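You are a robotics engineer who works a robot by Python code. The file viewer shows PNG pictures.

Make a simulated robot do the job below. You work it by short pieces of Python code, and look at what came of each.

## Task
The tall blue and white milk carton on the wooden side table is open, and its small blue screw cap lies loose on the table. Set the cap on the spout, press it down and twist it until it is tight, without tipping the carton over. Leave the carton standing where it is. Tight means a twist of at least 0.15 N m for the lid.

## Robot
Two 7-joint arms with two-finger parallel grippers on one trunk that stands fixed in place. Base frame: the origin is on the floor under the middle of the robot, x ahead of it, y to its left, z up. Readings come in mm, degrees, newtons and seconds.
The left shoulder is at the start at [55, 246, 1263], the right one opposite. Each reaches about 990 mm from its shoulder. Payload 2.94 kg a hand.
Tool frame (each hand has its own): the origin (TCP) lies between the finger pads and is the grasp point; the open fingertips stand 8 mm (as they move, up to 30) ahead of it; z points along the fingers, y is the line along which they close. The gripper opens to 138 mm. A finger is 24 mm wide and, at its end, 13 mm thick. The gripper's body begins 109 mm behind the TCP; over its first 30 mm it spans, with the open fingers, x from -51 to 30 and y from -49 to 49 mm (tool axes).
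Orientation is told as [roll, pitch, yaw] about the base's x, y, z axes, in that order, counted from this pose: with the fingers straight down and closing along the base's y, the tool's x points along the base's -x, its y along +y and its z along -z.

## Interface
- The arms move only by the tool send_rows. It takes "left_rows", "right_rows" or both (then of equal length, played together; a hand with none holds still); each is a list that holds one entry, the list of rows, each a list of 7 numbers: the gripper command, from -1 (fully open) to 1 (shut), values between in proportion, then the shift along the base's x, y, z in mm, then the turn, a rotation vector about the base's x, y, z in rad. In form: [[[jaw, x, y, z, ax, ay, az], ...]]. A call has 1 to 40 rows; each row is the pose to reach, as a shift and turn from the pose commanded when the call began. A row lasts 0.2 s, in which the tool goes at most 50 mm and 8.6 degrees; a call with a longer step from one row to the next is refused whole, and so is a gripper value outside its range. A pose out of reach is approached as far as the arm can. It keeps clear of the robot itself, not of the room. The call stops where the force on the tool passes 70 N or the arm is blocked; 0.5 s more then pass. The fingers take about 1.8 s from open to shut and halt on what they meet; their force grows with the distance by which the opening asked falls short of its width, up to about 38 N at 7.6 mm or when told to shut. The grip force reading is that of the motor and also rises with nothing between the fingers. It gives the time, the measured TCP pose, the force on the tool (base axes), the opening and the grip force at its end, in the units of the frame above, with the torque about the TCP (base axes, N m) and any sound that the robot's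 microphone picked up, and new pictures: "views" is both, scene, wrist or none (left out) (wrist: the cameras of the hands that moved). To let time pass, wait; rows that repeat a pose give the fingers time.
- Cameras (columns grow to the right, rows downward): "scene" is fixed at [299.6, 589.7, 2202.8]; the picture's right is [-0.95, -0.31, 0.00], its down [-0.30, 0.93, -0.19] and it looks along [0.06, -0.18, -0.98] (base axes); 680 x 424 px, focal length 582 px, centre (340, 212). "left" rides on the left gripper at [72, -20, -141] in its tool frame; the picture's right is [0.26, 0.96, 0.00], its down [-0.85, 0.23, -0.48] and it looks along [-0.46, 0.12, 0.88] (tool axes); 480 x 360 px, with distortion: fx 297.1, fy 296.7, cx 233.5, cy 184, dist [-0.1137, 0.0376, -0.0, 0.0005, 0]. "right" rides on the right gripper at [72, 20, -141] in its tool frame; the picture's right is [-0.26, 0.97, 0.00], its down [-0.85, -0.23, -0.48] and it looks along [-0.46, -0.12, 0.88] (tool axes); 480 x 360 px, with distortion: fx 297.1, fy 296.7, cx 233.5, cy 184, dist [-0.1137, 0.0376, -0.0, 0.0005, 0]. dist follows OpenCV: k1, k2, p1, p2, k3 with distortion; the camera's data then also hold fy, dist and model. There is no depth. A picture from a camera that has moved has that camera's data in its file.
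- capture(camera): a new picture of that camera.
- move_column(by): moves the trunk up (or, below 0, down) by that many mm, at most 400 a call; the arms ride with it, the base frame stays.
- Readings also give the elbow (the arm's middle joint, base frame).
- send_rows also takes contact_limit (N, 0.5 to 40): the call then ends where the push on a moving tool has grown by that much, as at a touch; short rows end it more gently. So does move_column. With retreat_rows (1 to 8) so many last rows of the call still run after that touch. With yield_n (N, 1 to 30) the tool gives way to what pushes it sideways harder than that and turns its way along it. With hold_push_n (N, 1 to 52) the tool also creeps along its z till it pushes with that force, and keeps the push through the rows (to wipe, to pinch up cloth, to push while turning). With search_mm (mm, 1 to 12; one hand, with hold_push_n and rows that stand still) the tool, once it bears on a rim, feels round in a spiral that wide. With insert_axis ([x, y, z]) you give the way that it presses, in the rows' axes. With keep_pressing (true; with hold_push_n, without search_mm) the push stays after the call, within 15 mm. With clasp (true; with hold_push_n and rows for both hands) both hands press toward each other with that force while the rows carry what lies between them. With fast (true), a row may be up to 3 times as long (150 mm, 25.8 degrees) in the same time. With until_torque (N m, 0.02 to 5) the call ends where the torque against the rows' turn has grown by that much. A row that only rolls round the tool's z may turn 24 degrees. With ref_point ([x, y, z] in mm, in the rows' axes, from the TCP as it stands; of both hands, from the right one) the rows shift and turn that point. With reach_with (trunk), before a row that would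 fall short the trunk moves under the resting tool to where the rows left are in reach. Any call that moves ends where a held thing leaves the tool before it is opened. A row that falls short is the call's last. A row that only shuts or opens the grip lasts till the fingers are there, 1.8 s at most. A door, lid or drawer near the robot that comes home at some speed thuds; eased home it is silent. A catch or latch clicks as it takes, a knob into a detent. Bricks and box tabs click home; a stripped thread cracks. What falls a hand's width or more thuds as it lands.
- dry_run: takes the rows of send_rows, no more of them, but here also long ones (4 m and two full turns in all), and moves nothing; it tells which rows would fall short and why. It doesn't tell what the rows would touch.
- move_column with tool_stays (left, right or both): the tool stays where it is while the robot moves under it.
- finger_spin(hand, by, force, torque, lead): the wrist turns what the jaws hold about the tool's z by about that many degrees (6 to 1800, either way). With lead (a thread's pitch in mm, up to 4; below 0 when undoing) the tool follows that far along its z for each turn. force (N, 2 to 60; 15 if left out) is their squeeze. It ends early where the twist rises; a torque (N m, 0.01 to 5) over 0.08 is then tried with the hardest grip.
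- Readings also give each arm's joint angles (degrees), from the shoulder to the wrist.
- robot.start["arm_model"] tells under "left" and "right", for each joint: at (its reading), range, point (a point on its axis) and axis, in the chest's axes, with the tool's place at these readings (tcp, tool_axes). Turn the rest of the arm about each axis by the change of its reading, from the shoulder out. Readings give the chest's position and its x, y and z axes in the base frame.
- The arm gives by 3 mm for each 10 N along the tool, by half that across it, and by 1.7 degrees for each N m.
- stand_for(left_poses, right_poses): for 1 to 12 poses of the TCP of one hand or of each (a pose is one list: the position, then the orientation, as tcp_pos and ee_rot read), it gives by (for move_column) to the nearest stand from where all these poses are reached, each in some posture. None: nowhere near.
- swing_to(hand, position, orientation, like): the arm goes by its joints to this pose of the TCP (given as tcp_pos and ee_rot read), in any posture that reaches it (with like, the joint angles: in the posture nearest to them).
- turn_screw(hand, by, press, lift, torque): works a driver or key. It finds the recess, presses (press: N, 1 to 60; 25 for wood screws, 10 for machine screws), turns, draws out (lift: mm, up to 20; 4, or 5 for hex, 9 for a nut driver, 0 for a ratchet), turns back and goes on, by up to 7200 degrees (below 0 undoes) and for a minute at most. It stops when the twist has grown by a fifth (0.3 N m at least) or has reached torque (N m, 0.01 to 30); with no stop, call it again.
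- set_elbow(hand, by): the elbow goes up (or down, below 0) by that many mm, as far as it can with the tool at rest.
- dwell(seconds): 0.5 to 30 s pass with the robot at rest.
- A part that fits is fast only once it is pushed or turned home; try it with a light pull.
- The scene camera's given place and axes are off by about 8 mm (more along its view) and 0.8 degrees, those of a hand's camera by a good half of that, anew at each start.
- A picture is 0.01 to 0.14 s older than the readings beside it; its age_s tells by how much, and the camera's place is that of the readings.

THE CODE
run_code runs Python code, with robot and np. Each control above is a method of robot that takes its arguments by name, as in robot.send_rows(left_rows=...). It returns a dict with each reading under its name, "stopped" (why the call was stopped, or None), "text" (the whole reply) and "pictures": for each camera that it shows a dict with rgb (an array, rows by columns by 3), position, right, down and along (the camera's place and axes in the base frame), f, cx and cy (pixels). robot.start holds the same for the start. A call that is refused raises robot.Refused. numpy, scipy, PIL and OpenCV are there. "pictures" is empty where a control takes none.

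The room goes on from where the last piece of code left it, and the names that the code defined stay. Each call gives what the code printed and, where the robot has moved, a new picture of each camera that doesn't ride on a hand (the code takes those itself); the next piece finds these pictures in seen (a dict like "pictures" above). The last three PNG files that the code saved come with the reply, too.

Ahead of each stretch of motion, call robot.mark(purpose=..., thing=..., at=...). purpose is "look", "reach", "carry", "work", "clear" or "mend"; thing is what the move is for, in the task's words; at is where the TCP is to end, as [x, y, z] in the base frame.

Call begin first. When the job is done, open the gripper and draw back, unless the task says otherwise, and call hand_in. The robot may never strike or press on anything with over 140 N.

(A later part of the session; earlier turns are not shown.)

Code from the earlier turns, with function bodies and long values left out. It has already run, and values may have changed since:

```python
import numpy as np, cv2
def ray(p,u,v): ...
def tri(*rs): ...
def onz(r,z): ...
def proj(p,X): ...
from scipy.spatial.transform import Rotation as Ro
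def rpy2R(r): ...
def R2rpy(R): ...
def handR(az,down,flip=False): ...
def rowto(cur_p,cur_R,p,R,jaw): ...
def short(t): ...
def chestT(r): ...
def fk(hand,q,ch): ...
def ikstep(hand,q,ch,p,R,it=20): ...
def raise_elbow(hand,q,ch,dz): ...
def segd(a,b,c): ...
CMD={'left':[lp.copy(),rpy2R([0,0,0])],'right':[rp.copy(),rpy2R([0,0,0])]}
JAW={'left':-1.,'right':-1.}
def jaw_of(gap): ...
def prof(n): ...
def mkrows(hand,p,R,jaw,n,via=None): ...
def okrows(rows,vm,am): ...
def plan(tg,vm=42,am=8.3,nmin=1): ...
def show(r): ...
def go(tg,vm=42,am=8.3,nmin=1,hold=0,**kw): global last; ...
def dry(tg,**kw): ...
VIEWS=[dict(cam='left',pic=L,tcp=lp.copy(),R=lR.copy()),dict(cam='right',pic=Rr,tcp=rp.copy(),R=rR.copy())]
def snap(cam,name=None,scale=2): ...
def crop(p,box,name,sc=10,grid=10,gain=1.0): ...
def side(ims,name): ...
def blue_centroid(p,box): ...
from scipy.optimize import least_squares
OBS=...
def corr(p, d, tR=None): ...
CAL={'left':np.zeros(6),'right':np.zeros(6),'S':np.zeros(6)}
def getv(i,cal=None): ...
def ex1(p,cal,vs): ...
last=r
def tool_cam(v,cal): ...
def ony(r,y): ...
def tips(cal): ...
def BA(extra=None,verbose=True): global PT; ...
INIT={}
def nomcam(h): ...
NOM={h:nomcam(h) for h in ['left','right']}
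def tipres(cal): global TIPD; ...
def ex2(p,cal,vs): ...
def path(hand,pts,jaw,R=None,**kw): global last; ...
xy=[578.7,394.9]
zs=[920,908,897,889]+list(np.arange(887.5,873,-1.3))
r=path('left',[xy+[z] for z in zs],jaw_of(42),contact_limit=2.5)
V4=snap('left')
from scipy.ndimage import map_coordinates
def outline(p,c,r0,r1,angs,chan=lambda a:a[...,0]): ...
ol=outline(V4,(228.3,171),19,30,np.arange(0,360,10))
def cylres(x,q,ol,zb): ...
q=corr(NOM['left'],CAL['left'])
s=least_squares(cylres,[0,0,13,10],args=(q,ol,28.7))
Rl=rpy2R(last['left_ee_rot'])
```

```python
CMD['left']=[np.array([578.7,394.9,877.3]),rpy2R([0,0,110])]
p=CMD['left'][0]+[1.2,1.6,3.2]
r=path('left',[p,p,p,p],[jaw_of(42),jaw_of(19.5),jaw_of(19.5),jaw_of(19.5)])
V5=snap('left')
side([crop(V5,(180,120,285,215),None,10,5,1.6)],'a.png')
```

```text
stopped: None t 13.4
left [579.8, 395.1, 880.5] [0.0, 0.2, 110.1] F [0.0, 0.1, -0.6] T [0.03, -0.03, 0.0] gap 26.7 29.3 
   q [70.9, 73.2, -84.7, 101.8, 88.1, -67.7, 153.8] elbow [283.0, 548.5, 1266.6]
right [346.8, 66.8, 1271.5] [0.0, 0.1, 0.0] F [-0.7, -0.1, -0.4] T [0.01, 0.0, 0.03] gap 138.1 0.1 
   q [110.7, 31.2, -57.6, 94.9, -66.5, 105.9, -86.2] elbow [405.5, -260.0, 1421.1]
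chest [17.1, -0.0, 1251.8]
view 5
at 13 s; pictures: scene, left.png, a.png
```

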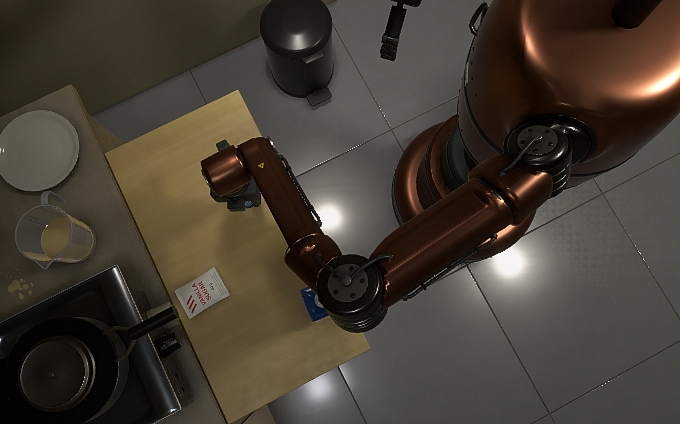

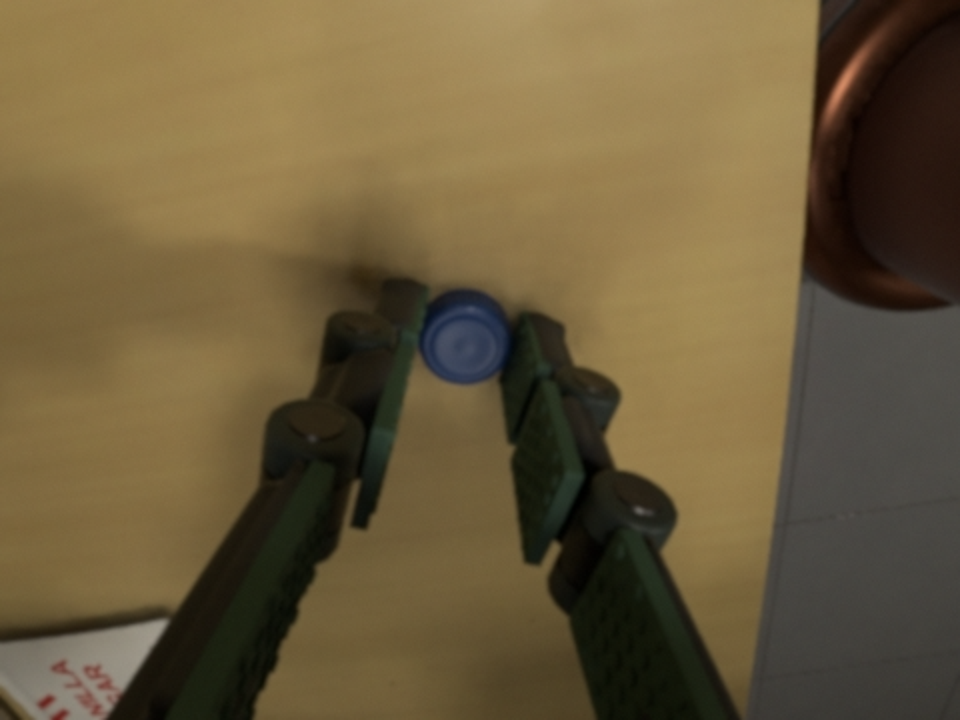

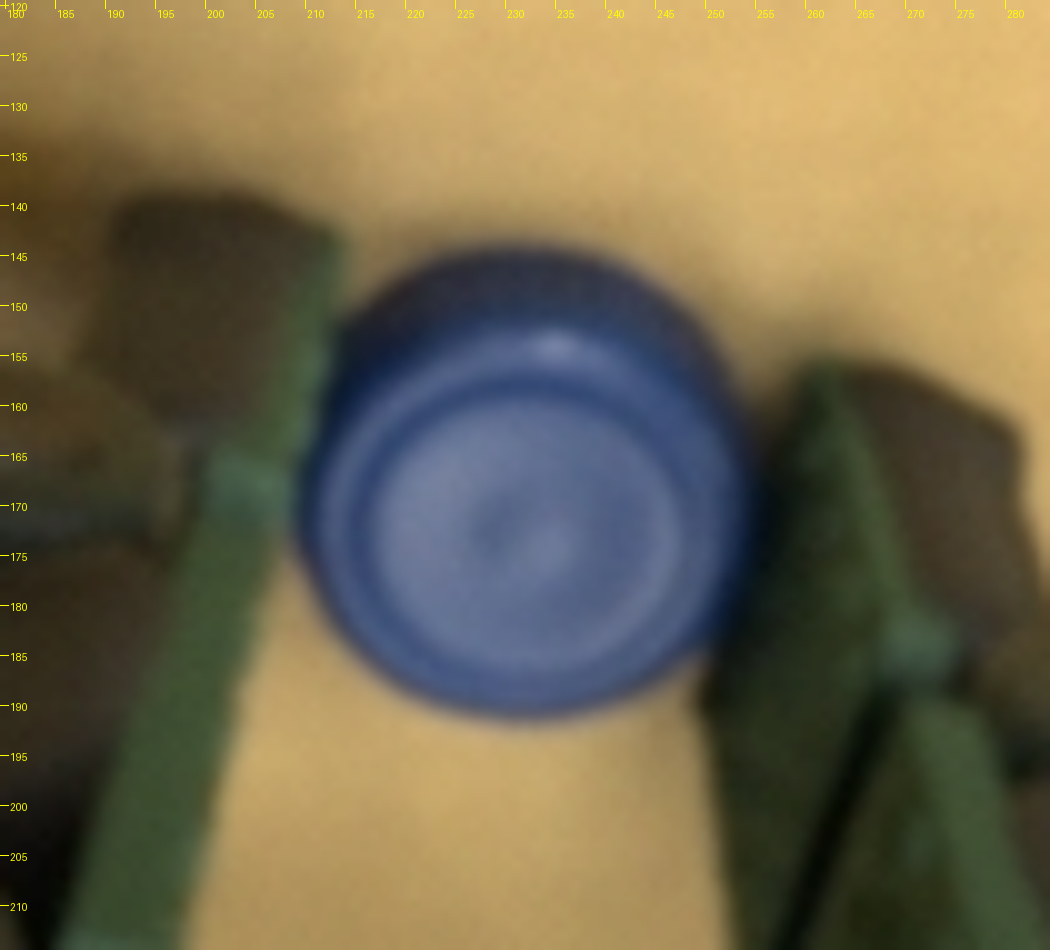

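```python
OBS['cap'].append((4,228.4,175.8,.4))
def ex3(p,cal,vs): return ex2(p,cal,vs)+[(p['tFL'][2]-848.7)/.8,(p['cap'][2]-858.5)/1.5]
vs=BA(ex3);print(TIPD)
ch=chestT(last)
ax_c=np.mean([PT[k] for k in ['ct_s','ct_w','ct_n','ct_e']],0);print(ax_c)
d1=PT['ct_n']-PT['ct_s'];d2=PT['ct_e']-PT['ct_w']
print(np.degrees(np.arctan2(d1[1],d1[0])),90+np.degrees(np.arctan2(d2[1],d2[0])),np.linalg.norm(d1),np.linalg.norm(d2))
RG=handR(86,20);G=np.array([334.3,563,985.])
tg={'left':dict(p=[334.3,563,1185],R=rpy2R([0,0,120]),via=[575,398,1200]),'right':dict(p=G-105*RG[:,2],R=RG,jaw=-1)}
rr=plan(tg);print(len(rr['left']))
def sim(rr):
    qs={h:last[h+'_joint angles'] for h in ['left','right']}
    n=len(next(iter(rr.values())))
    for i in range(n):
        P_={}
        for h in qs:
            if h in rr:
                row=rr[h][i];qs[h],e=ikstep(h,qs[h],ch,CMD[h][0]+row[1:4],Ro.from_rotvec(row[4:]).as_matrix()@CMD[h][1])
            p,R,pts,ax=fk(h,qs[h],ch);P_[h]=[pts[1],pts[3],pts[5],p]
        sm=lambda h,k0:np.vstack([np.linspace(P_[h][k],P_[h][k+1],12) for k in range(k0,3)])
        dm=np.linalg.norm(sm('left',0)[:,None]-sm('right',1)[None],axis=2).min()
        if i%3==0 or i==n-1: print(i,np.round(qs['left']),P_['left'][1].round(),np.round(qs['right']),P_['right'][1].round(),round(dm))
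sim(rr);print(dry(tg))
```

```text
left [ 1.74 -4.7  15.36  0.22 -0.04 -0.23] [0.49 0.63 0.84 0.13 0.14 0.14]
right [-1.63  3.25 -2.06 -0.26  0.34  0.06] [1.05 0.96 1.   0.28 0.29 0.17]
S [ 0.42  3.37 -4.71 -0.35  0.47  0.3 ] [4.46 5.1  6.32 0.23 0.22 0.25]
cap [579.  395.5 857.2] [0.5 0.6 1.3] [(0, [-0.5, 0.2]), (2, [-0.0, 0.5]), (3, [0.0, -0.1]), ('S', [-0.3, -0.1]), (4, [0.1, -0.0])]
pA [605.7 562.8 851.7] [1.1 1.3 1.7] [(0, [0.1, -0.2]), (2, [-0.4, 0.0]), ('S', [0.2, -0.0])]
pB [547.6 612.6 853.6] [1.  1.3 1.4] [(0, [0.0, 0.4]), (2, [0.0, 0.1]), ('S', [0.2, 0.2]), (3, [0.1, -0.5])]
pC [617.4 693.6 852.8] [1.3 1.6 1.8] [(0, [0.5, 0.1]), (2, [-0.1, -0.6]), ('S', [0.1, 0.1])]
pD [674.4 643.3 853. ] [1.2 1.6 1.5] [(0, [0.3, -0.5]), (3, [-0.1, -0.4]), ('S', [-0.1, -0.1])]
tFL [458.  877.4 849.4] [2.1 2.6 0.8] [(0, [0.0, 0.1]), (2, [0.1, -0.0])]
tFR [947.6 383.1 849.4] [2.7 2.4 0.9] [(0, [-0.2, -0.2]), ('S', [-0.2, 0.2])]
tNR [695.2 133.9 849.3] [2.9 2.7 0.9] [(1, [0.7, 0.2]), ('S', [0.5, -0.6])]
cb_s [330.4 518.2 849.4] [1.2 1.4 0.9] [(0, [-1.5, -0.9]), (2, [0.7, -0.6])]
spout [ 334.3  563.4 1079.5] [0.8 1.5 3.5] [(0, [-0.0, 0.0]), ('S', [0.1, 0.0])]
ct_s [ 329.9  517.2 1067.4] [1.  1.2 3.9] [(0, [-0.1, 0.4]), ('S', [-0.1, 0.6])]
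ct_w [ 287.6  566.4 1068.1] [1.2 1.7 3.6] [(0, [-0.2, -0.4]), ('S', [-0.5, 0.2])]
ct_n [ 338.7  610.2 1068. ] [1.1 1.9 3.6] [(0, [0.2, -0.2]), ('S', [-0.2, -0.2])]
ct_e [ 381.4  561.5 1067.4] [1.  1.4 3.8] [(0, [0.2, -0.1]), ('S', [0.3, -0.5])]
cb_e [380.9 560.8 849.3] [1.3 1.5 0.9] [(3, [-0.9, 0.5])]
(array([11.6702437 , 27.87820223,  8.19825094]), array([-0.5, -1.2, -0.4,  0.7,  0.2,  1. , -0.3, -0.1,  1.3, -0.1, -0.5,
       -0.1,  0.4, -0.3, -1.4,  0.5,  1.4, -0.1, -0.5, -0.3,  0.3,  0. ,
        0.2,  0.5,  0.2]))
[ 334.3912262   563.81678308 1067.72661187]
84.57692333235079 87.00355609176509 93.35965568938019 93.90657601372551
16
0 [ 72.  74. -84. 102.  89. -69. 154.] [ 280.  547. 1274.] [111.  31. -58.  95. -68. 105. -87.] [ 406. -256. 1421.] 334
3 [ 79.  81. -80. 107.  96. -78. 154.] [ 253.  560. 1324.] [109.  25. -58. 102. -81.  93. -93.] [ 414. -225. 1399.] 290
6 [ 86.  90. -76. 111. 104. -86. 154.] [ 206.  575. 1363.] [ 105.   19.  -62.  107. -101.   77. -100.] [ 422. -192. 1361.] 249
9 [ 90. 100. -73. 116. 110. -93. 152.] [ 139.  591. 1384.] [  99.   12.  -69.  106. -122.   60. -107.] [ 425. -161. 1306.] 205
12 [ 91. 115. -72. 121. 114. -96. 146.] [  45.  597. 1392.] [  92.    4.  -77.   97. -142.   38. -117.] [ 416. -128. 1242.] 181
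15 [ 90. 125. -74. 123. 115. -96. 140.] [ -20.  589. 1391.] [  89.   -2.  -82.   85. -151.   22. -123.] [ 401.  -99. 1210.] 191
every row is in reach
at 13 s; pictures: scene
```

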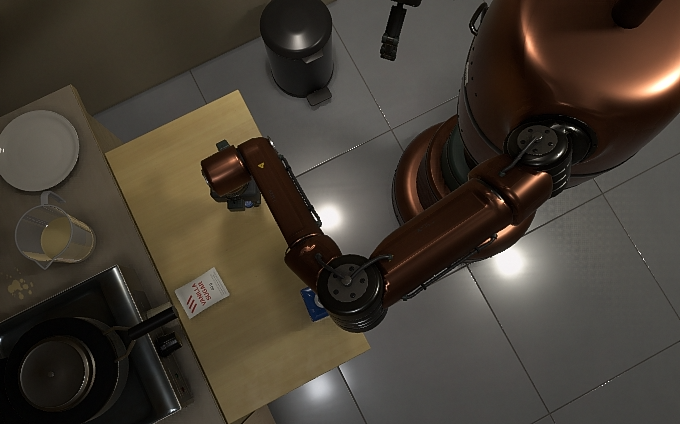

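```python
tg['left']['R']=rpy2R([0,0,135])
t=dry(tg);print(t)
if 'every row' in t:
    robot.mark(purpose='carry',thing='blue screw cap to the spout of the milk carton',at=[334.3,563,1185])
    r=go(tg)
    V6=snap('left');V7=snap('right')
```

```text
every row is in reach
stopped: None t 17.1
left [332.0, 562.7, 1186.1] [-0.1, 0.3, 135.0] F [0.1, -0.7, 0.1] T [0.02, 0.0, -0.01] gap 26.7 29.0 
   q [91.3, 125.1, -74.1, 123.3, 115.1, -96.3, 155.0] elbow [-23.2, 589.1, 1389.9]
right [327.3, 464.5, 1020.8] [0.2, -69.9, 85.7] F [0.0, -0.7, 0.3] T [0.0, 0.0, 0.03] gap 138.1 0.1 
   q [89.1, -1.6, -81.6, 85.5, -151.3, 21.9, -122.5] elbow [400.1, -96.6, 1212.8]
chest [16.9, 0.4, 1252.0]
view 6
view 7
at 17 s; pictures: scene, left.png, right.png
```

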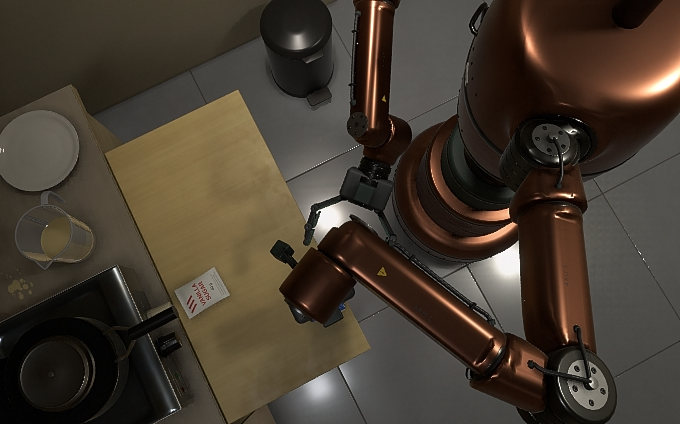

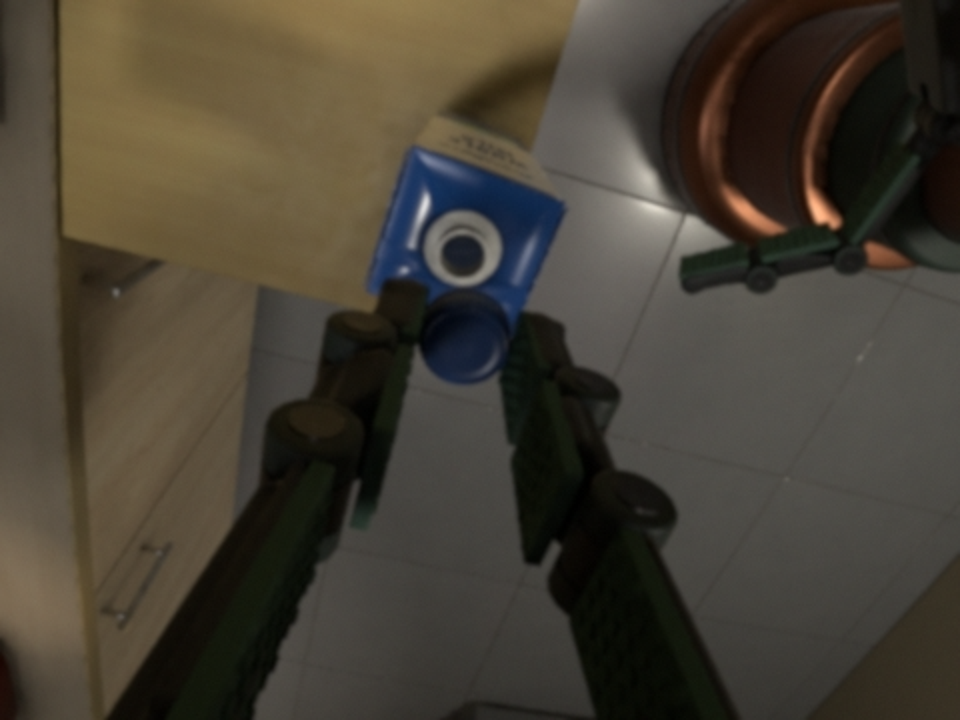

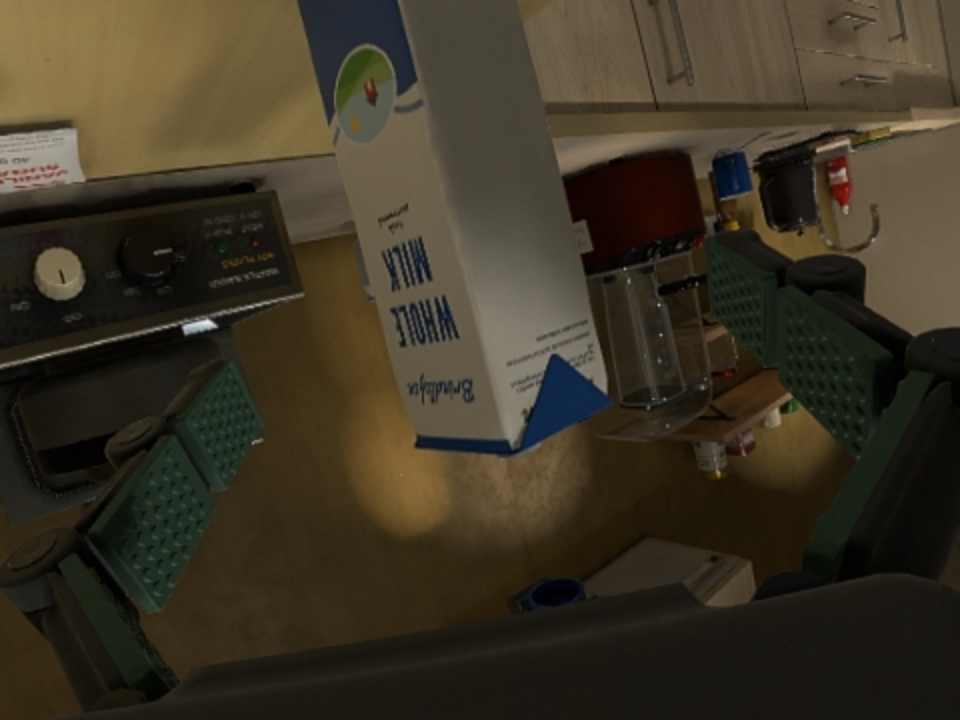

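```python
crop(V6,(175,55,295,200),'a.png',8,5,1.6)
crop(V7,(195,165,315,240),'b.png',10,5,2.2)
crop(V7,(245,280,305,315),'c.png',16,5,4)
```

```text
at 17 s; pictures: a.png, b.png, c.png
```

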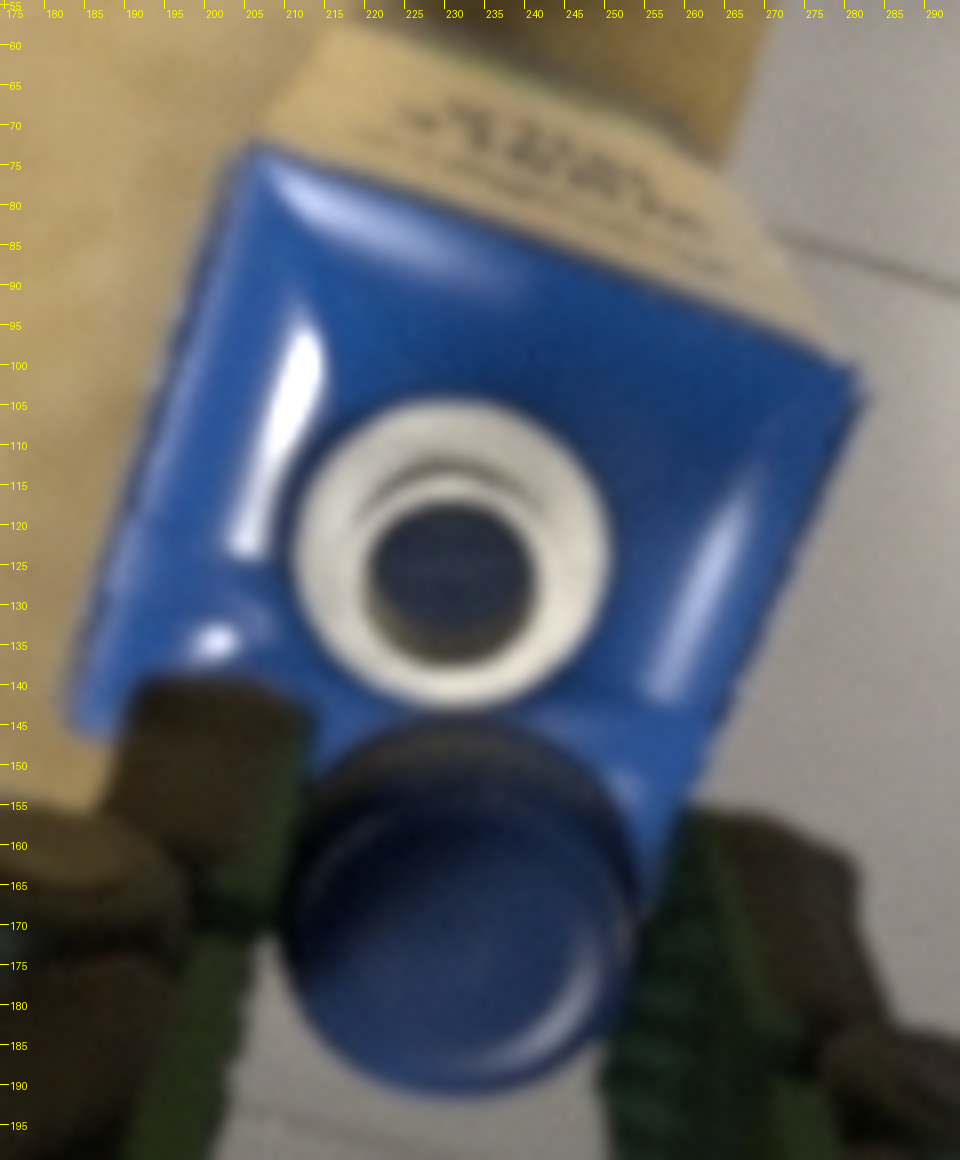

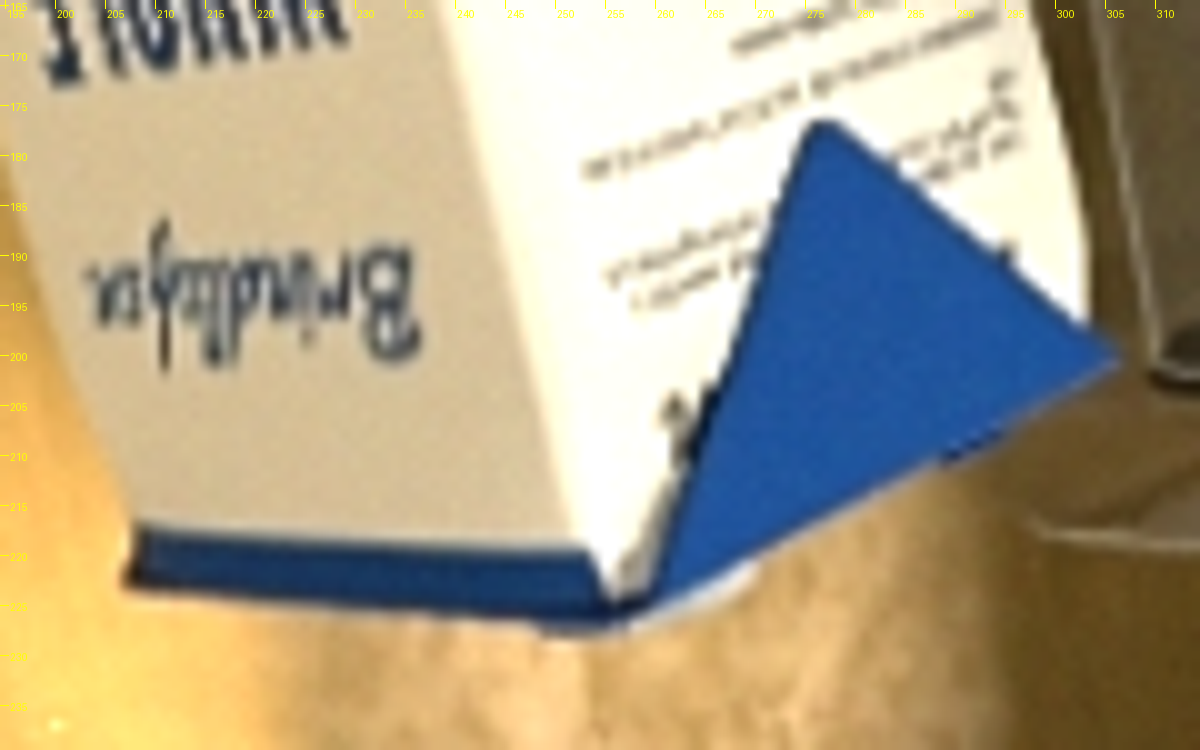

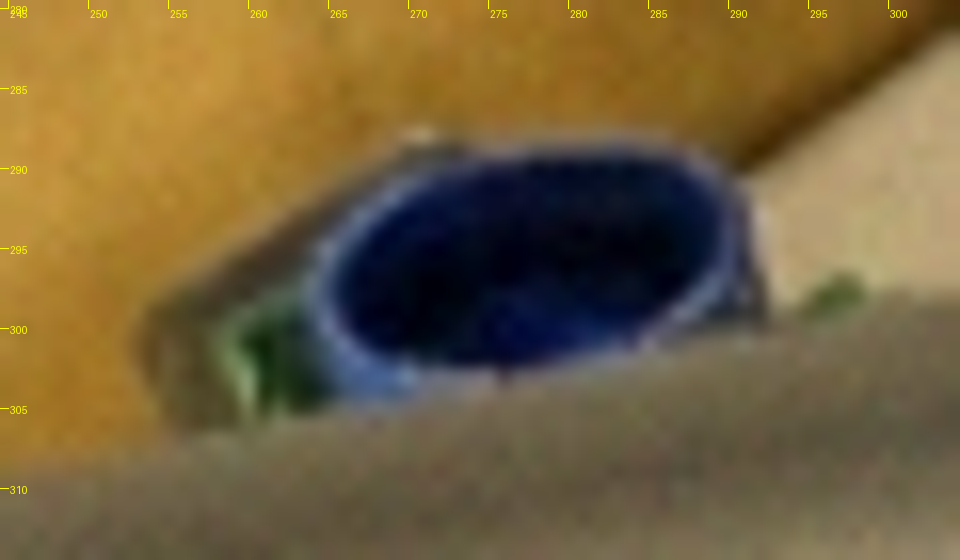

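```python
OBS['ct_e']+=[(6,205,71.8,.8),(7,206.7,223.2,.8)]
OBS['ct_s']+=[(6,283.5,101,.8),(7,257,227.5,1.2)]
OBS['ct_n']+=[(6,182,145.5,1)]
OBS['ct_w']+=[(7,306.7,200.3,.8)]
OBS['spout']+=[(6,230.7,127.3,.3)]
OBS['flange']=[(0,354.3,63.2,.4),(6,230.8,123.4,.3),('S',322.3,298.9,.3)]
OBS['caprim']=[(7,277.5,295.8,.5)];INIT['caprim']=VIEWS[6]['tcp']+VIEWS[6]['R']@[0,0,31.7]
def ex4(p,cal,vs):
    return ex3(p,cal,vs)+list((p['flange']-p['spout'])[:2]/.2)+list((p['caprim']-INIT['caprim'])/1.0)
vs=BA(ex4)
ax_c=np.mean([PT[k] for k in ['ct_s','ct_w','ct_n','ct_e']],0);print(ax_c)
d1=PT['ct_n']-PT['ct_s'];d2=PT['ct_e']-PT['ct_w']
print(np.degrees(np.arctan2(d1[1],d1[0])),90+np.degrees(np.arctan2(d2[1],d2[0])),np.linalg.norm(d1),np.linalg.norm(d2))
# body edges seen by right camera, on the plane through the carton's axis
q=corr(NOM['right'],CAL['right']);v7=vs[7]
def onplane(r,p0,n):
    o,d=r;return o+d*((p0-o)@n)/(d@n)
n=np.array([np.cos(np.radians(86)),np.sin(np.radians(86)),0])
A=V7['rgb'].astype(float)
for row,(a,b),(c_,d_) in [(40,(150,165),(262,275)),(70,(160,172),(268,280)),(100,(168,180),(278,290)),(160,(185,195),(290,300))]:
    g=np.abs(np.diff(A[row],axis=0)).sum(1)
    u1=a+np.argmax(g[a:b])+.5;u2=c_+np.argmax(g[c_:d_])+.5
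    e1=onplane(ray(v7,u1,row),ax_c,n);e2=onplane(ray(v7,u2,row),ax_c,n)
    print(u1,u2,e1.round(1),e2.round(1),((e1+e2)/2).round(1),np.linalg.norm((e1-e2)[:2]).round(1))
print('right finger pad length: ',[ony(ray(q,*uv),69).round(1) for uv in [(354,118.3),(382,137),(355,157.5),(382,183)]])
```

```text
left [ 1.620e+00 -4.510e+00  1.509e+01  2.600e-01 -1.000e-02 -3.300e-01] [0.47 0.58 0.73 0.13 0.13 0.12]
right [-2.13  3.13 -2.64 -0.37  0.53  0.04] [1.07 0.95 0.88 0.26 0.29 0.17]
S [ 1.71  2.76 -4.97 -0.35  0.42  0.15] [4.29 4.5  5.65 0.21 0.21 0.21]
cap [578.9 395.4 857.2] [0.5 0.6 1.2] [(0, [-0.5, 0.2]), (2, [-0.0, 0.5]), (3, [0.0, -0.1]), ('S', [-0.2, -0.1]), (4, [0.1, -0.0])]
pA [605.3 562.8 851.6] [1.  1.1 1.7] [(0, [0.1, -0.2]), (2, [-0.4, 0.0]), ('S', [0.2, -0.0])]
pB [547.1 612.5 853.6] [0.9 1.2 1.4] [(0, [-0.0, 0.4]), (2, [0.1, 0.1]), ('S', [0.2, 0.2]), (3, [0.1, -0.5])]
pC [616.7 693.8 852.8] [1.2 1.4 1.7] [(0, [0.5, 0.1]), (2, [-0.0, -0.6]), ('S', [0.0, 0.0])]
pD [673.8 643.6 853. ] [1.1 1.4 1.5] [(0, [0.4, -0.5]), (3, [0.0, -0.4]), ('S', [-0.2, -0.1])]
tFL [456.9 877.2 849.4] [1.9 2.4 0.8] [(0, [-0.0, 0.2]), (2, [0.1, 0.0])]
tFR [947.7 383.9 849.4] [2.7 2.3 0.9] [(0, [-0.2, -0.1]), ('S', [-0.1, 0.2])]
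tNR [696.4 134.8 849.4] [2.8 2.6 0.9] [(1, [0.4, 0.0]), ('S', [0.2, -0.4])]
cb_s [330.  517.5 849.4] [1.  1.2 0.9] [(0, [-1.7, -0.9]), (2, [0.8, -0.7])]
spout [ 333.8  563.  1080.3] [0.5 0.7 1.7] [(0, [0.1, -0.0]), ('S', [-0.1, 0.1]), (6, [-0.0, -0.0])]
ct_s [ 329.4  516.3 1069.2] [0.6 0.7 1. ] [(0, [-0.2, 0.1]), ('S', [-0.0, 0.5]), (6, [-0.4, -0.0]), (7, [0.1, 0.3])]
ct_w [ 287.6  565.8 1069. ] [0.7 0.9 1. ] [(0, [-0.3, -0.1]), ('S', [-0.8, 0.2]), (7, [0.5, 0.0])]
ct_n [ 338.   609.7 1069. ] [0.8 0.9 1.3] [(0, [0.5, -0.3]), ('S', [-0.2, -0.1]), (6, [0.1, -0.5])]
ct_e [ 380.5  560.3 1069.2] [0.6 0.7 0.9] [(0, [0.0, -0.4]), ('S', [0.5, -0.8]), (6, [-0.5, 0.1]), (7, [-0.2, 0.0])]
cb_e [380.3 559.9 849.3] [1.  1.1 0.9] [(3, [-0.5, 0.4])]
flange [ 333.8  563.  1069.1] [0.5 0.7 1.7] [(0, [-0.0, 0.1]), (6, [0.0, -0.0]), ('S', [0.2, -0.1])]
caprim [ 333.   562.8 1153.9] [0.7 1.  0.9] [(7, [0.2, 0.1])]
[ 333.8654119   563.03622253 1069.09375208]
84.7680886809941 86.63486966516564 93.7790447771824 93.08773854416218
158.5 268.5 [379.1 559.9 902. ] [288.7 566.2 928.4] [333.9 563.  915.2] 90.6
166.5 275.5 [379.  559.9 928.7] [288.9 566.2 953.9] [333.9 563.  941.3] 90.3
173.5 283.5 [379.8 559.8 955.2] [288.3 566.2 979.8] [334.  563.  967.5] 91.7
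189.5 296.5 [ 379.9  559.8 1009.5] [ 289.   566.2 1032.1] [ 334.5  563.  1020.8] 91.1
right finger pad length:  [array([12.7, 69. ,  5.5]), array([ 14.4,  69. , -27.7]), array([-12.3,  69. ,   9.1]), array([ -9.6,  69. , -26.4])]
at 17 s; pictures: none, as the robot has not moved
```

```python
RG=handR(85.8,20);G=np.array([333.9,563,985.])-4*RG[:,2]
tg={'right':dict(p=G,R=RG,jaw=jaw_of(112))}
rr=plan(tg,vm=22);sim(rr)
t=dry(tg,vm=22);print(t)
if 'every row' in t:
    robot.mark(purpose='reach',thing='milk carton, to hold it steady',at=[float(v) for v in G])
    r=go(tg,vm=22)
    V8=snap('left');V9=snap('right')
```

```text
0 [ 91. 125. -74. 123. 115. -96. 155.] [ -21.  589. 1390.] [  89.   -2.  -82.   84. -151.   21. -122.] [ 399.  -95. 1210.] 190
3 [ 91. 125. -74. 123. 115. -96. 155.] [ -21.  589. 1390.] [  92.  -11.  -84.   70. -149.   15. -122.] [ 371.  -42. 1212.] 188
6 [ 91. 125. -74. 123. 115. -96. 155.] [ -21.  589. 1390.] [  96.  -19.  -88.   57. -146.    9. -120.] [3.410e+02 1.000e+00 1.218e+03] 188
every row is in reach
stopped: None t 19.7
left [332.0, 562.2, 1185.6] [-0.1, 0.3, 135.0] F [-0.6, 0.6, -0.3] T [-0.01, 0.01, 0.02] gap 26.7 29.7 
   q [91.2, 125.1, -74.2, 123.5, 115.0, -96.1, 155.1] elbow [-23.5, 589.9, 1394.0]
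right [334.4, 559.2, 985.2] [0.4, -69.9, 85.6] F [-0.9, -1.2, -0.5] T [0.0, -0.01, -0.04] gap 111.8 0.1 
   q [95.3, -18.4, -87.5, 56.5, -142.4, 8.4, -124.7] elbow [339.4, 0.6, 1214.3]
chest [16.2, 0.6, 1254.3]
view 8
view 9
at 20 s; pictures: scene, left.png, right.png
```

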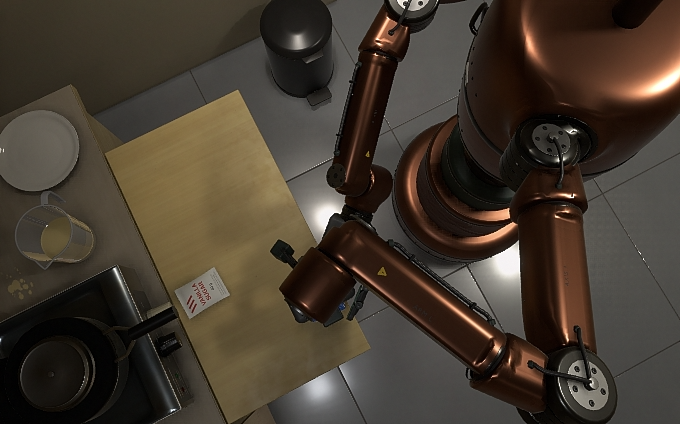

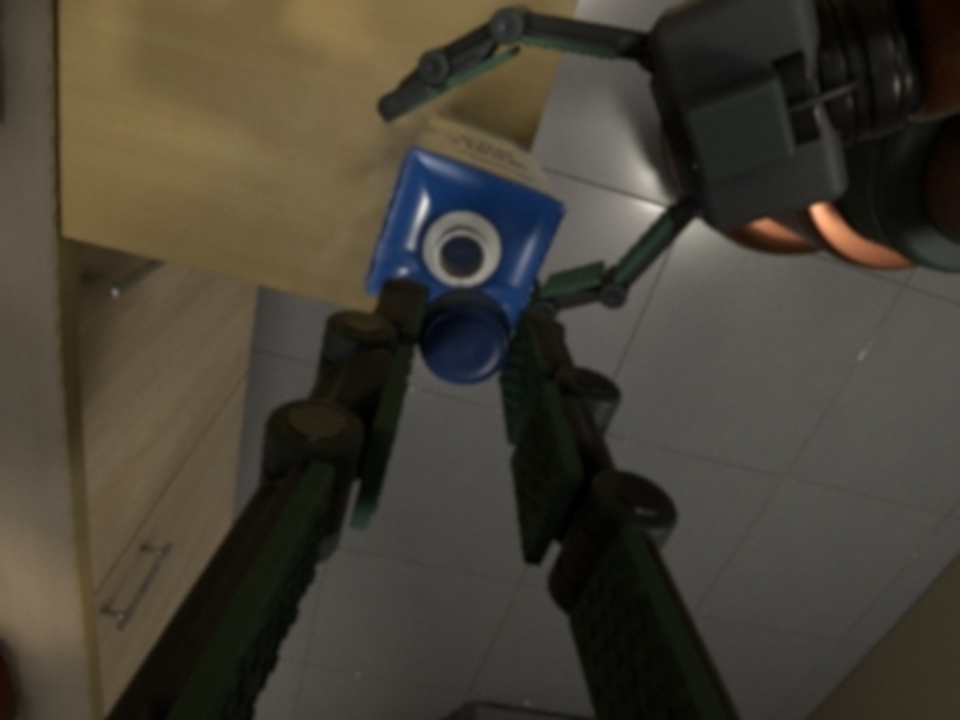

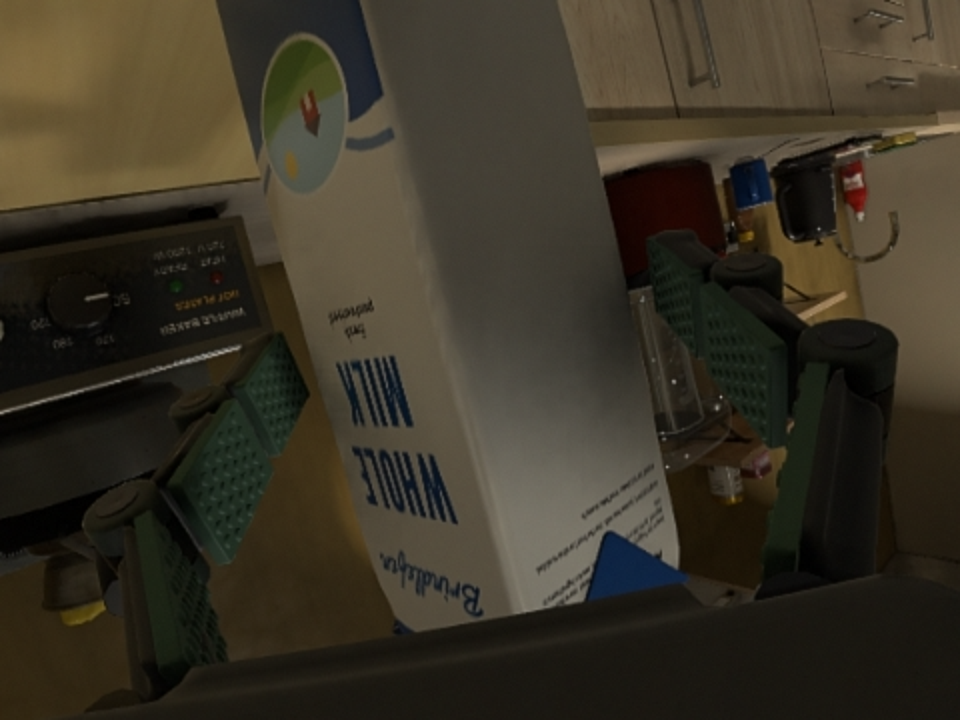

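```python
q=corr(NOM['right'],CAL['right']);A=V9['rgb'].astype(float)
Rr_=rpy2R(last['right_ee_rot']);pr=np.array(last['right_tcp_pos'])
p0=Rr_.T@(np.array([333.9,563,985])-pr);nt=Rr_.T@n
print(p0.round(1))
for row,(a,b),(c_,d_) in [(40,(112,125),(284,297)),(70,(120,133),(292,302)),(150,(140,154),(310,320)),(230,(165,177),(326,336)),(270,(178,190),(333,343))]:
    g=np.abs(np.diff(A[row],axis=0)).sum(1)
    u1=a+np.argmax(g[a:b])+.5;u2=c_+np.argmax(g[c_:d_])+.5
    e1=onplane(ray(q,u1,row),p0,nt);e2=onplane(ray(q,u2,row),p0,nt)
    print(u1,u2,e1.round(1),e2.round(1),((e1+e2)/2).round(1),(e2-e1)[1].round(1))
for X in [(11.7,55.9,17),(-11.7,55.9,17),(11.7,-55.9,17),(-11.7,-55.9,17)]: print(X,proj(q,X).round(1))
side([crop(V9,(120,155,180,235),None,8,5,3.0),crop(V9,(295,105,365,185),None,8,5,3.0)],'a.png')
```

```text
[-1.1  0.8  3.6]
117.5 288.5 [ 81.8 -45.2  34. ] [57.  45.2 24.9] [69.4  0.  29.4] 90.4
125.5 295.5 [ 65.6 -45.1  28. ] [41.9 45.2 19.3] [53.8  0.  23.7] 90.3
147.5 319.5 [ 22.  -45.1  12.1] [ 0.1 48.3  4. ] [11.   1.6  8. ] 93.4
170.5 330.5 [-23.7 -45.2  -4.6] [-43.   45.3 -11.8] [-33.3   0.1  -8.2] 90.5
181.5 338.5 [-48.  -45.8 -13.6] [-66.7  45.4 -20.4] [-57.4  -0.2 -17. ] 91.3
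(11.7, 55.9, 17) [324.  119.7]
(-11.7, 55.9, 17) [328.7 156.4]
(11.7, -55.9, 17) [139.7 166.5]
(-11.7, -55.9, 17) [154.2 198.3]
at 20 s; pictures: a.png
```

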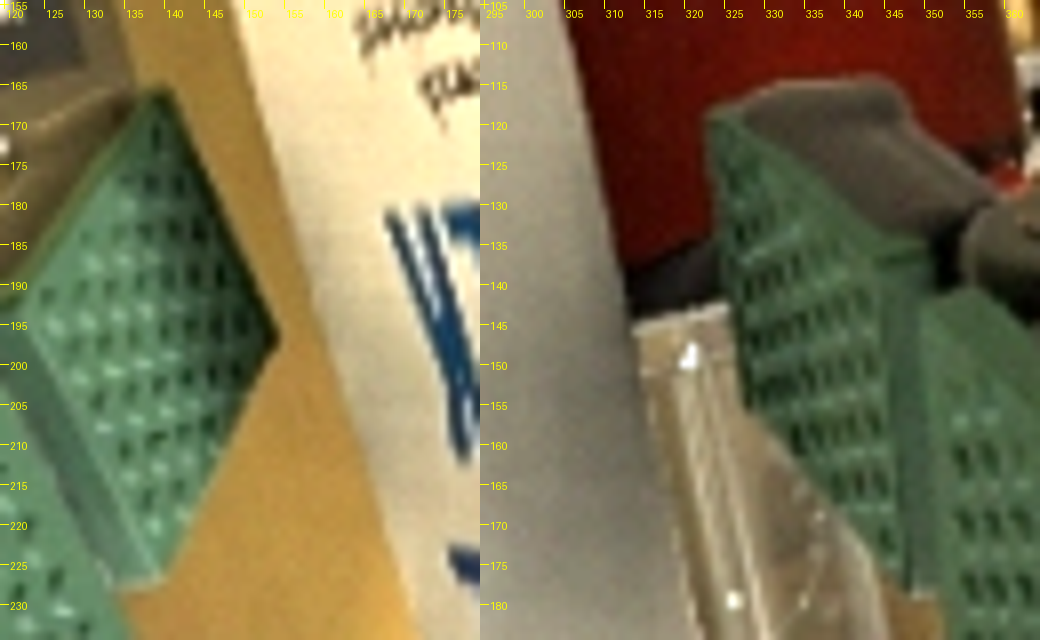

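```python
robot.mark(purpose='reach',thing='milk carton, to hold it steady',at=[float(v) for v in G])
p=CMD['right'][0]
r=path('right',[p]*5,[jaw_of(g) for g in [100,95,91,86.5,86.5]])
V10=snap('left');V11=snap('right')
```

```text
stopped: None t 21.6
left [333.8, 562.5, 1184.8] [-0.1, 0.3, 135.0] F [-0.3, 0.0, -0.1] T [-0.01, 0.0, 0.02] gap 26.7 29.2 
   q [91.2, 125.1, -74.2, 123.5, 115.0, -96.1, 155.1] elbow [-23.5, 589.9, 1394.0]
right [334.5, 558.7, 985.9] [0.4, -69.6, 85.6] F [-0.3, -0.1, 0.4] T [-0.01, 0.02, 0.0] gap 86.4 0.4 
   q [95.6, -18.3, -87.8, 56.6, -142.1, 8.3, -124.6] elbow [339.1, -0.6, 1217.7]
chest [16.3, 0.6, 1254.3]
view 10
view 11
at 22 s; pictures: scene, left.png, right.png
```

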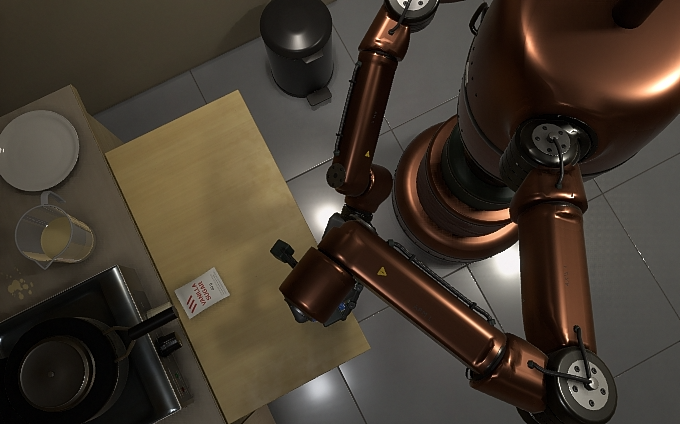

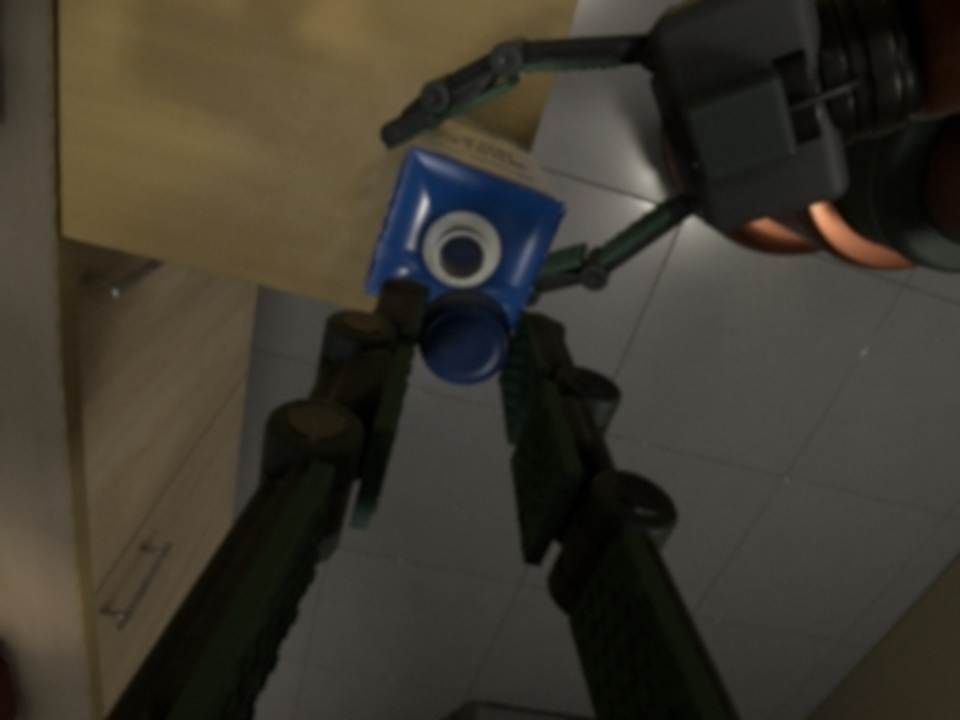

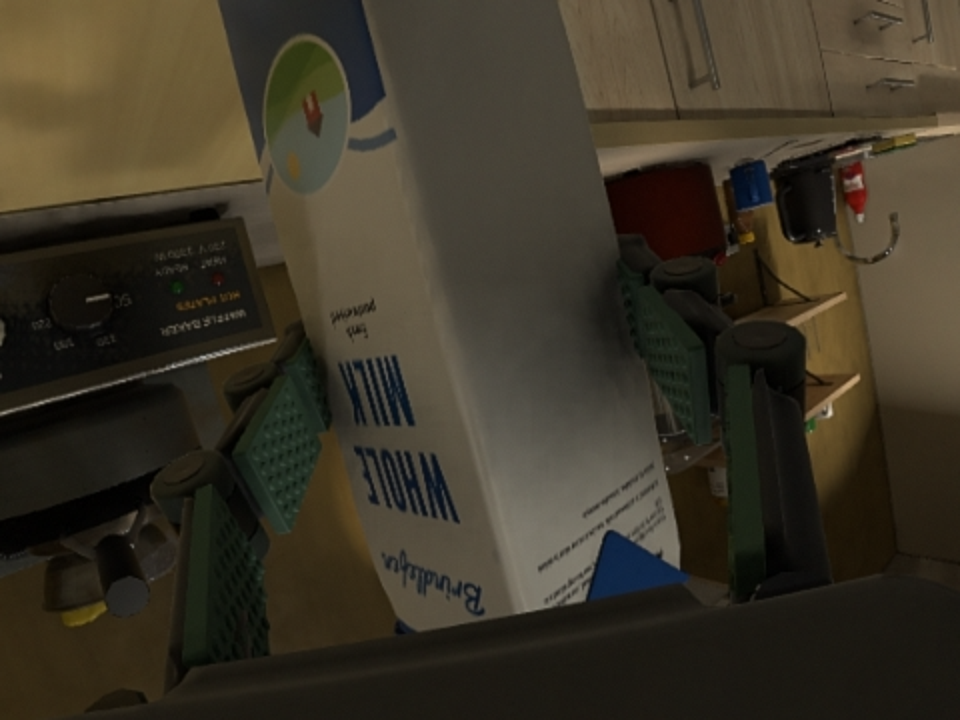

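```python
p=CMD['right'][0]
g=81
for k in range(4):
    r=path('right',[p]*2,[jaw_of(g)]*2)
    if r['right_grasp_force']>10: break
    g-=4.5
print(g)
V12=snap('left');V13=snap('right')
```

```text
stopped: None t 22.4
left [333.8, 562.4, 1184.9] [-0.1, 0.3, 135.0] F [-0.2, -0.5, -0.5] T [0.01, -0.01, -0.01] gap 26.7 29.3 
   q [91.2, 125.1, -74.2, 123.5, 115.0, -96.1, 155.1] elbow [-23.5, 589.9, 1394.0]
right [334.4, 558.8, 985.6] [-0.8, -69.9, 86.7] F [0.8, 0.4, 0.0] T [-0.01, 0.0, 0.01] gap 81.3 0.0 
   q [95.0, -18.3, -87.3, 56.7, -142.9, 8.7, -125.0] elbow [344.0, -2.5, 1214.0]
chest [16.3, 0.5, 1254.3]
stopped: None t 23.2
left [333.6, 562.5, 1184.9] [-0.1, 0.3, 135.0] F [-0.1, 0.3, -0.9] T [0.0, 0.03, -0.01] gap 26.7 29.4 
   q [91.2, 125.1, -74.2, 123.5, 115.0, -96.1, 155.1] elbow [-23.5, 589.9, 1394.0]
right [334.5, 558.7, 985.9] [-0.7, -69.8, 86.6] F [-1.5, 0.4, -0.6] T [0.01, -0.06, 0.04] gap 76.3 0.5 
   q [95.3, -18.3, -87.5, 56.7, -142.6, 8.5, -124.9] elbow [340.3, -2.1, 1219.0]
chest [16.2, 0.6, 1254.3]
stopped: None t 24.0
left [333.7, 562.6, 1184.9] [-0.1, 0.3, 135.0] F [-0.7, -0.3, -0.2] T [0.0, 0.03, -0.02] gap 26.7 29.8 
   q [91.2, 125.0, -74.2, 123.5, 115.0, -96.1, 155.1] elbow [-23.5, 589.9, 1394.0]
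right [334.4, 558.8, 986.0] [-0.4, -70.0, 86.3] F [-0.5, -0.1, 1.0] T [0.0, -0.01, -0.01] gap 74.8 13.3 
   q [94.7, -18.2, -87.1, 56.8, -143.2, 8.6, -125.1] elbow [344.0, -1.6, 1216.6]
chest [16.1, 0.7, 1254.3]
72.0
view 12
view 13
at 24 s; pictures: scene, left.png, right.png
```

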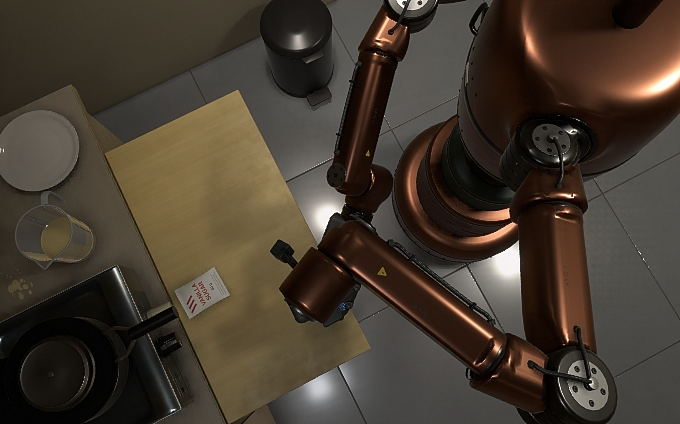

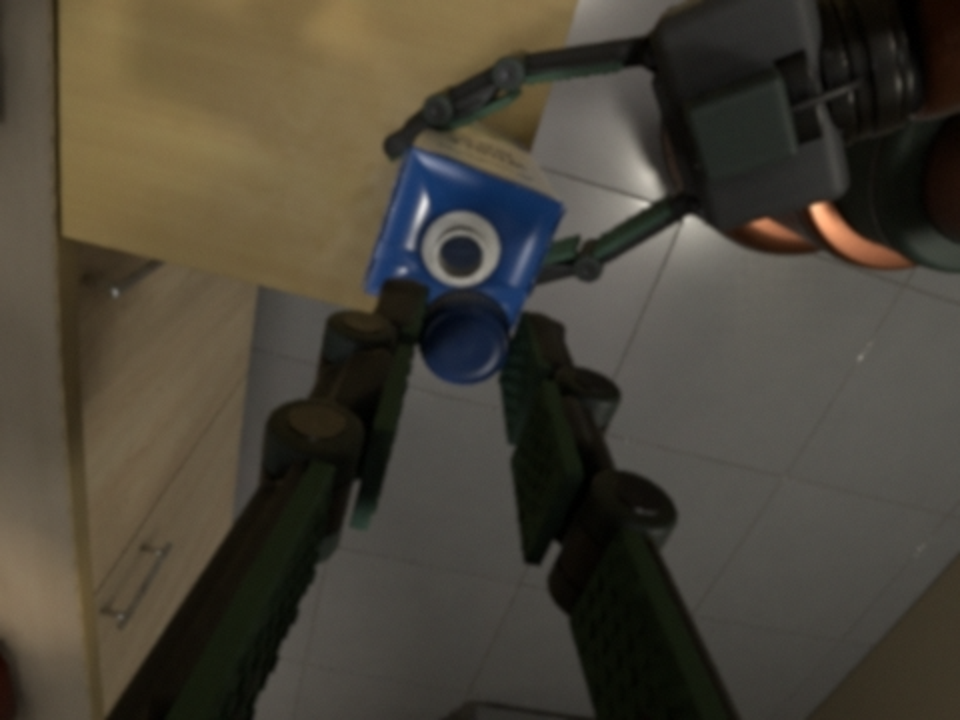

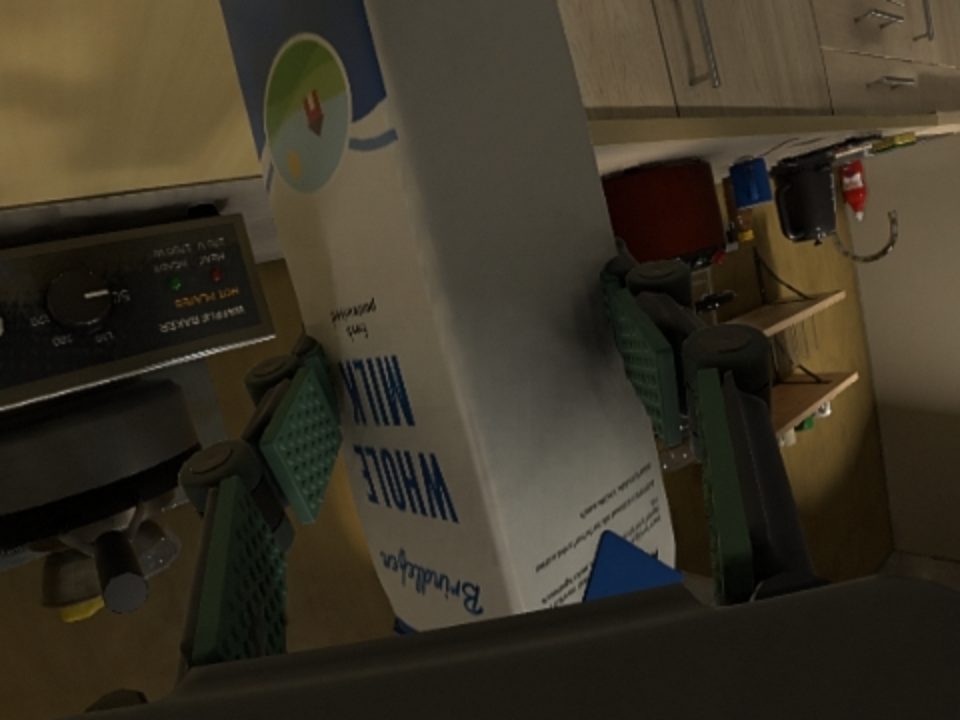

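```python
q=corr(NOM['left'],CAL['left'])
def circ_fit(q,ol,z):
    X=np.array([onz(ray(q,u,v),z)[:2] for u,v in ol])
    s=least_squares(lambda x:np.linalg.norm(X-x[:2],axis=1)-x[2],[*X.mean(0),10],loss='soft_l1',f_scale=.2);return s.x.round(2),np.std(s.fun).round(2)
Rl=rpy2R(last['left_ee_rot']);pl=np.array(last['left_tcp_pos'])
for V in [V6,V12]:
    hole=outline(V,(230.5,127.3),6,15,np.arange(0,360,15))
    fl=outline(V,(230.5,123.4),16,24,np.arange(0,360,15))
    print('hole',circ_fit(q,hole,1185.2-1080.3),'flange',circ_fit(q,fl,1185.2-1069.3))
ol5=outline(V5,(231.7,168),19,29,list(range(50,150,8))+list(range(225,330,8)))
s=least_squares(lambda x:cylres([x[0],x[1],12.8,x[2]],q,ol5,31.7),[0,0,10]);print('cap V5',s.x.round(2),np.std(s.fun))
print(onz(ray(q,232,172.6),22.4))
for V in [V5,V6,V12]:
    o=outline(V,(231.7,168),19,29,[75,90,105]);print(o.round(1).tolist())
print(Rl.T@(PT['spout']-pl))
side([crop(V5,(195,95,270,200),None,7,5,1.6),crop(V12,(195,95,270,200),None,7,5,1.6)],'a.png')
```

```text
hole (array([-0.93, -1.41,  8.74]), np.float64(0.11)) flange (array([-1.26, -1.44, 16.38]), np.float64(0.85))
hole (array([-1.41, -2.09,  8.74]), np.float64(0.08)) flange (array([-1.73, -2.1 , 16.36]), np.float64(0.78))
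cap V5 [0.23 0.09 9.7 ] 0.3516721483318278
[-0.38095741  0.17571177 22.4       ]
[[237.9, 191.1], [231.7, 191.9], [225.5, 191.1]]
[[237.9, 191.2], [231.7, 191.7], [225.5, 191.0]]
[[237.9, 191.0], [231.7, 191.8], [225.6, 190.9]]
[ -0.74310804  -0.16078659 104.62703746]
at 24 s; pictures: a.png
```

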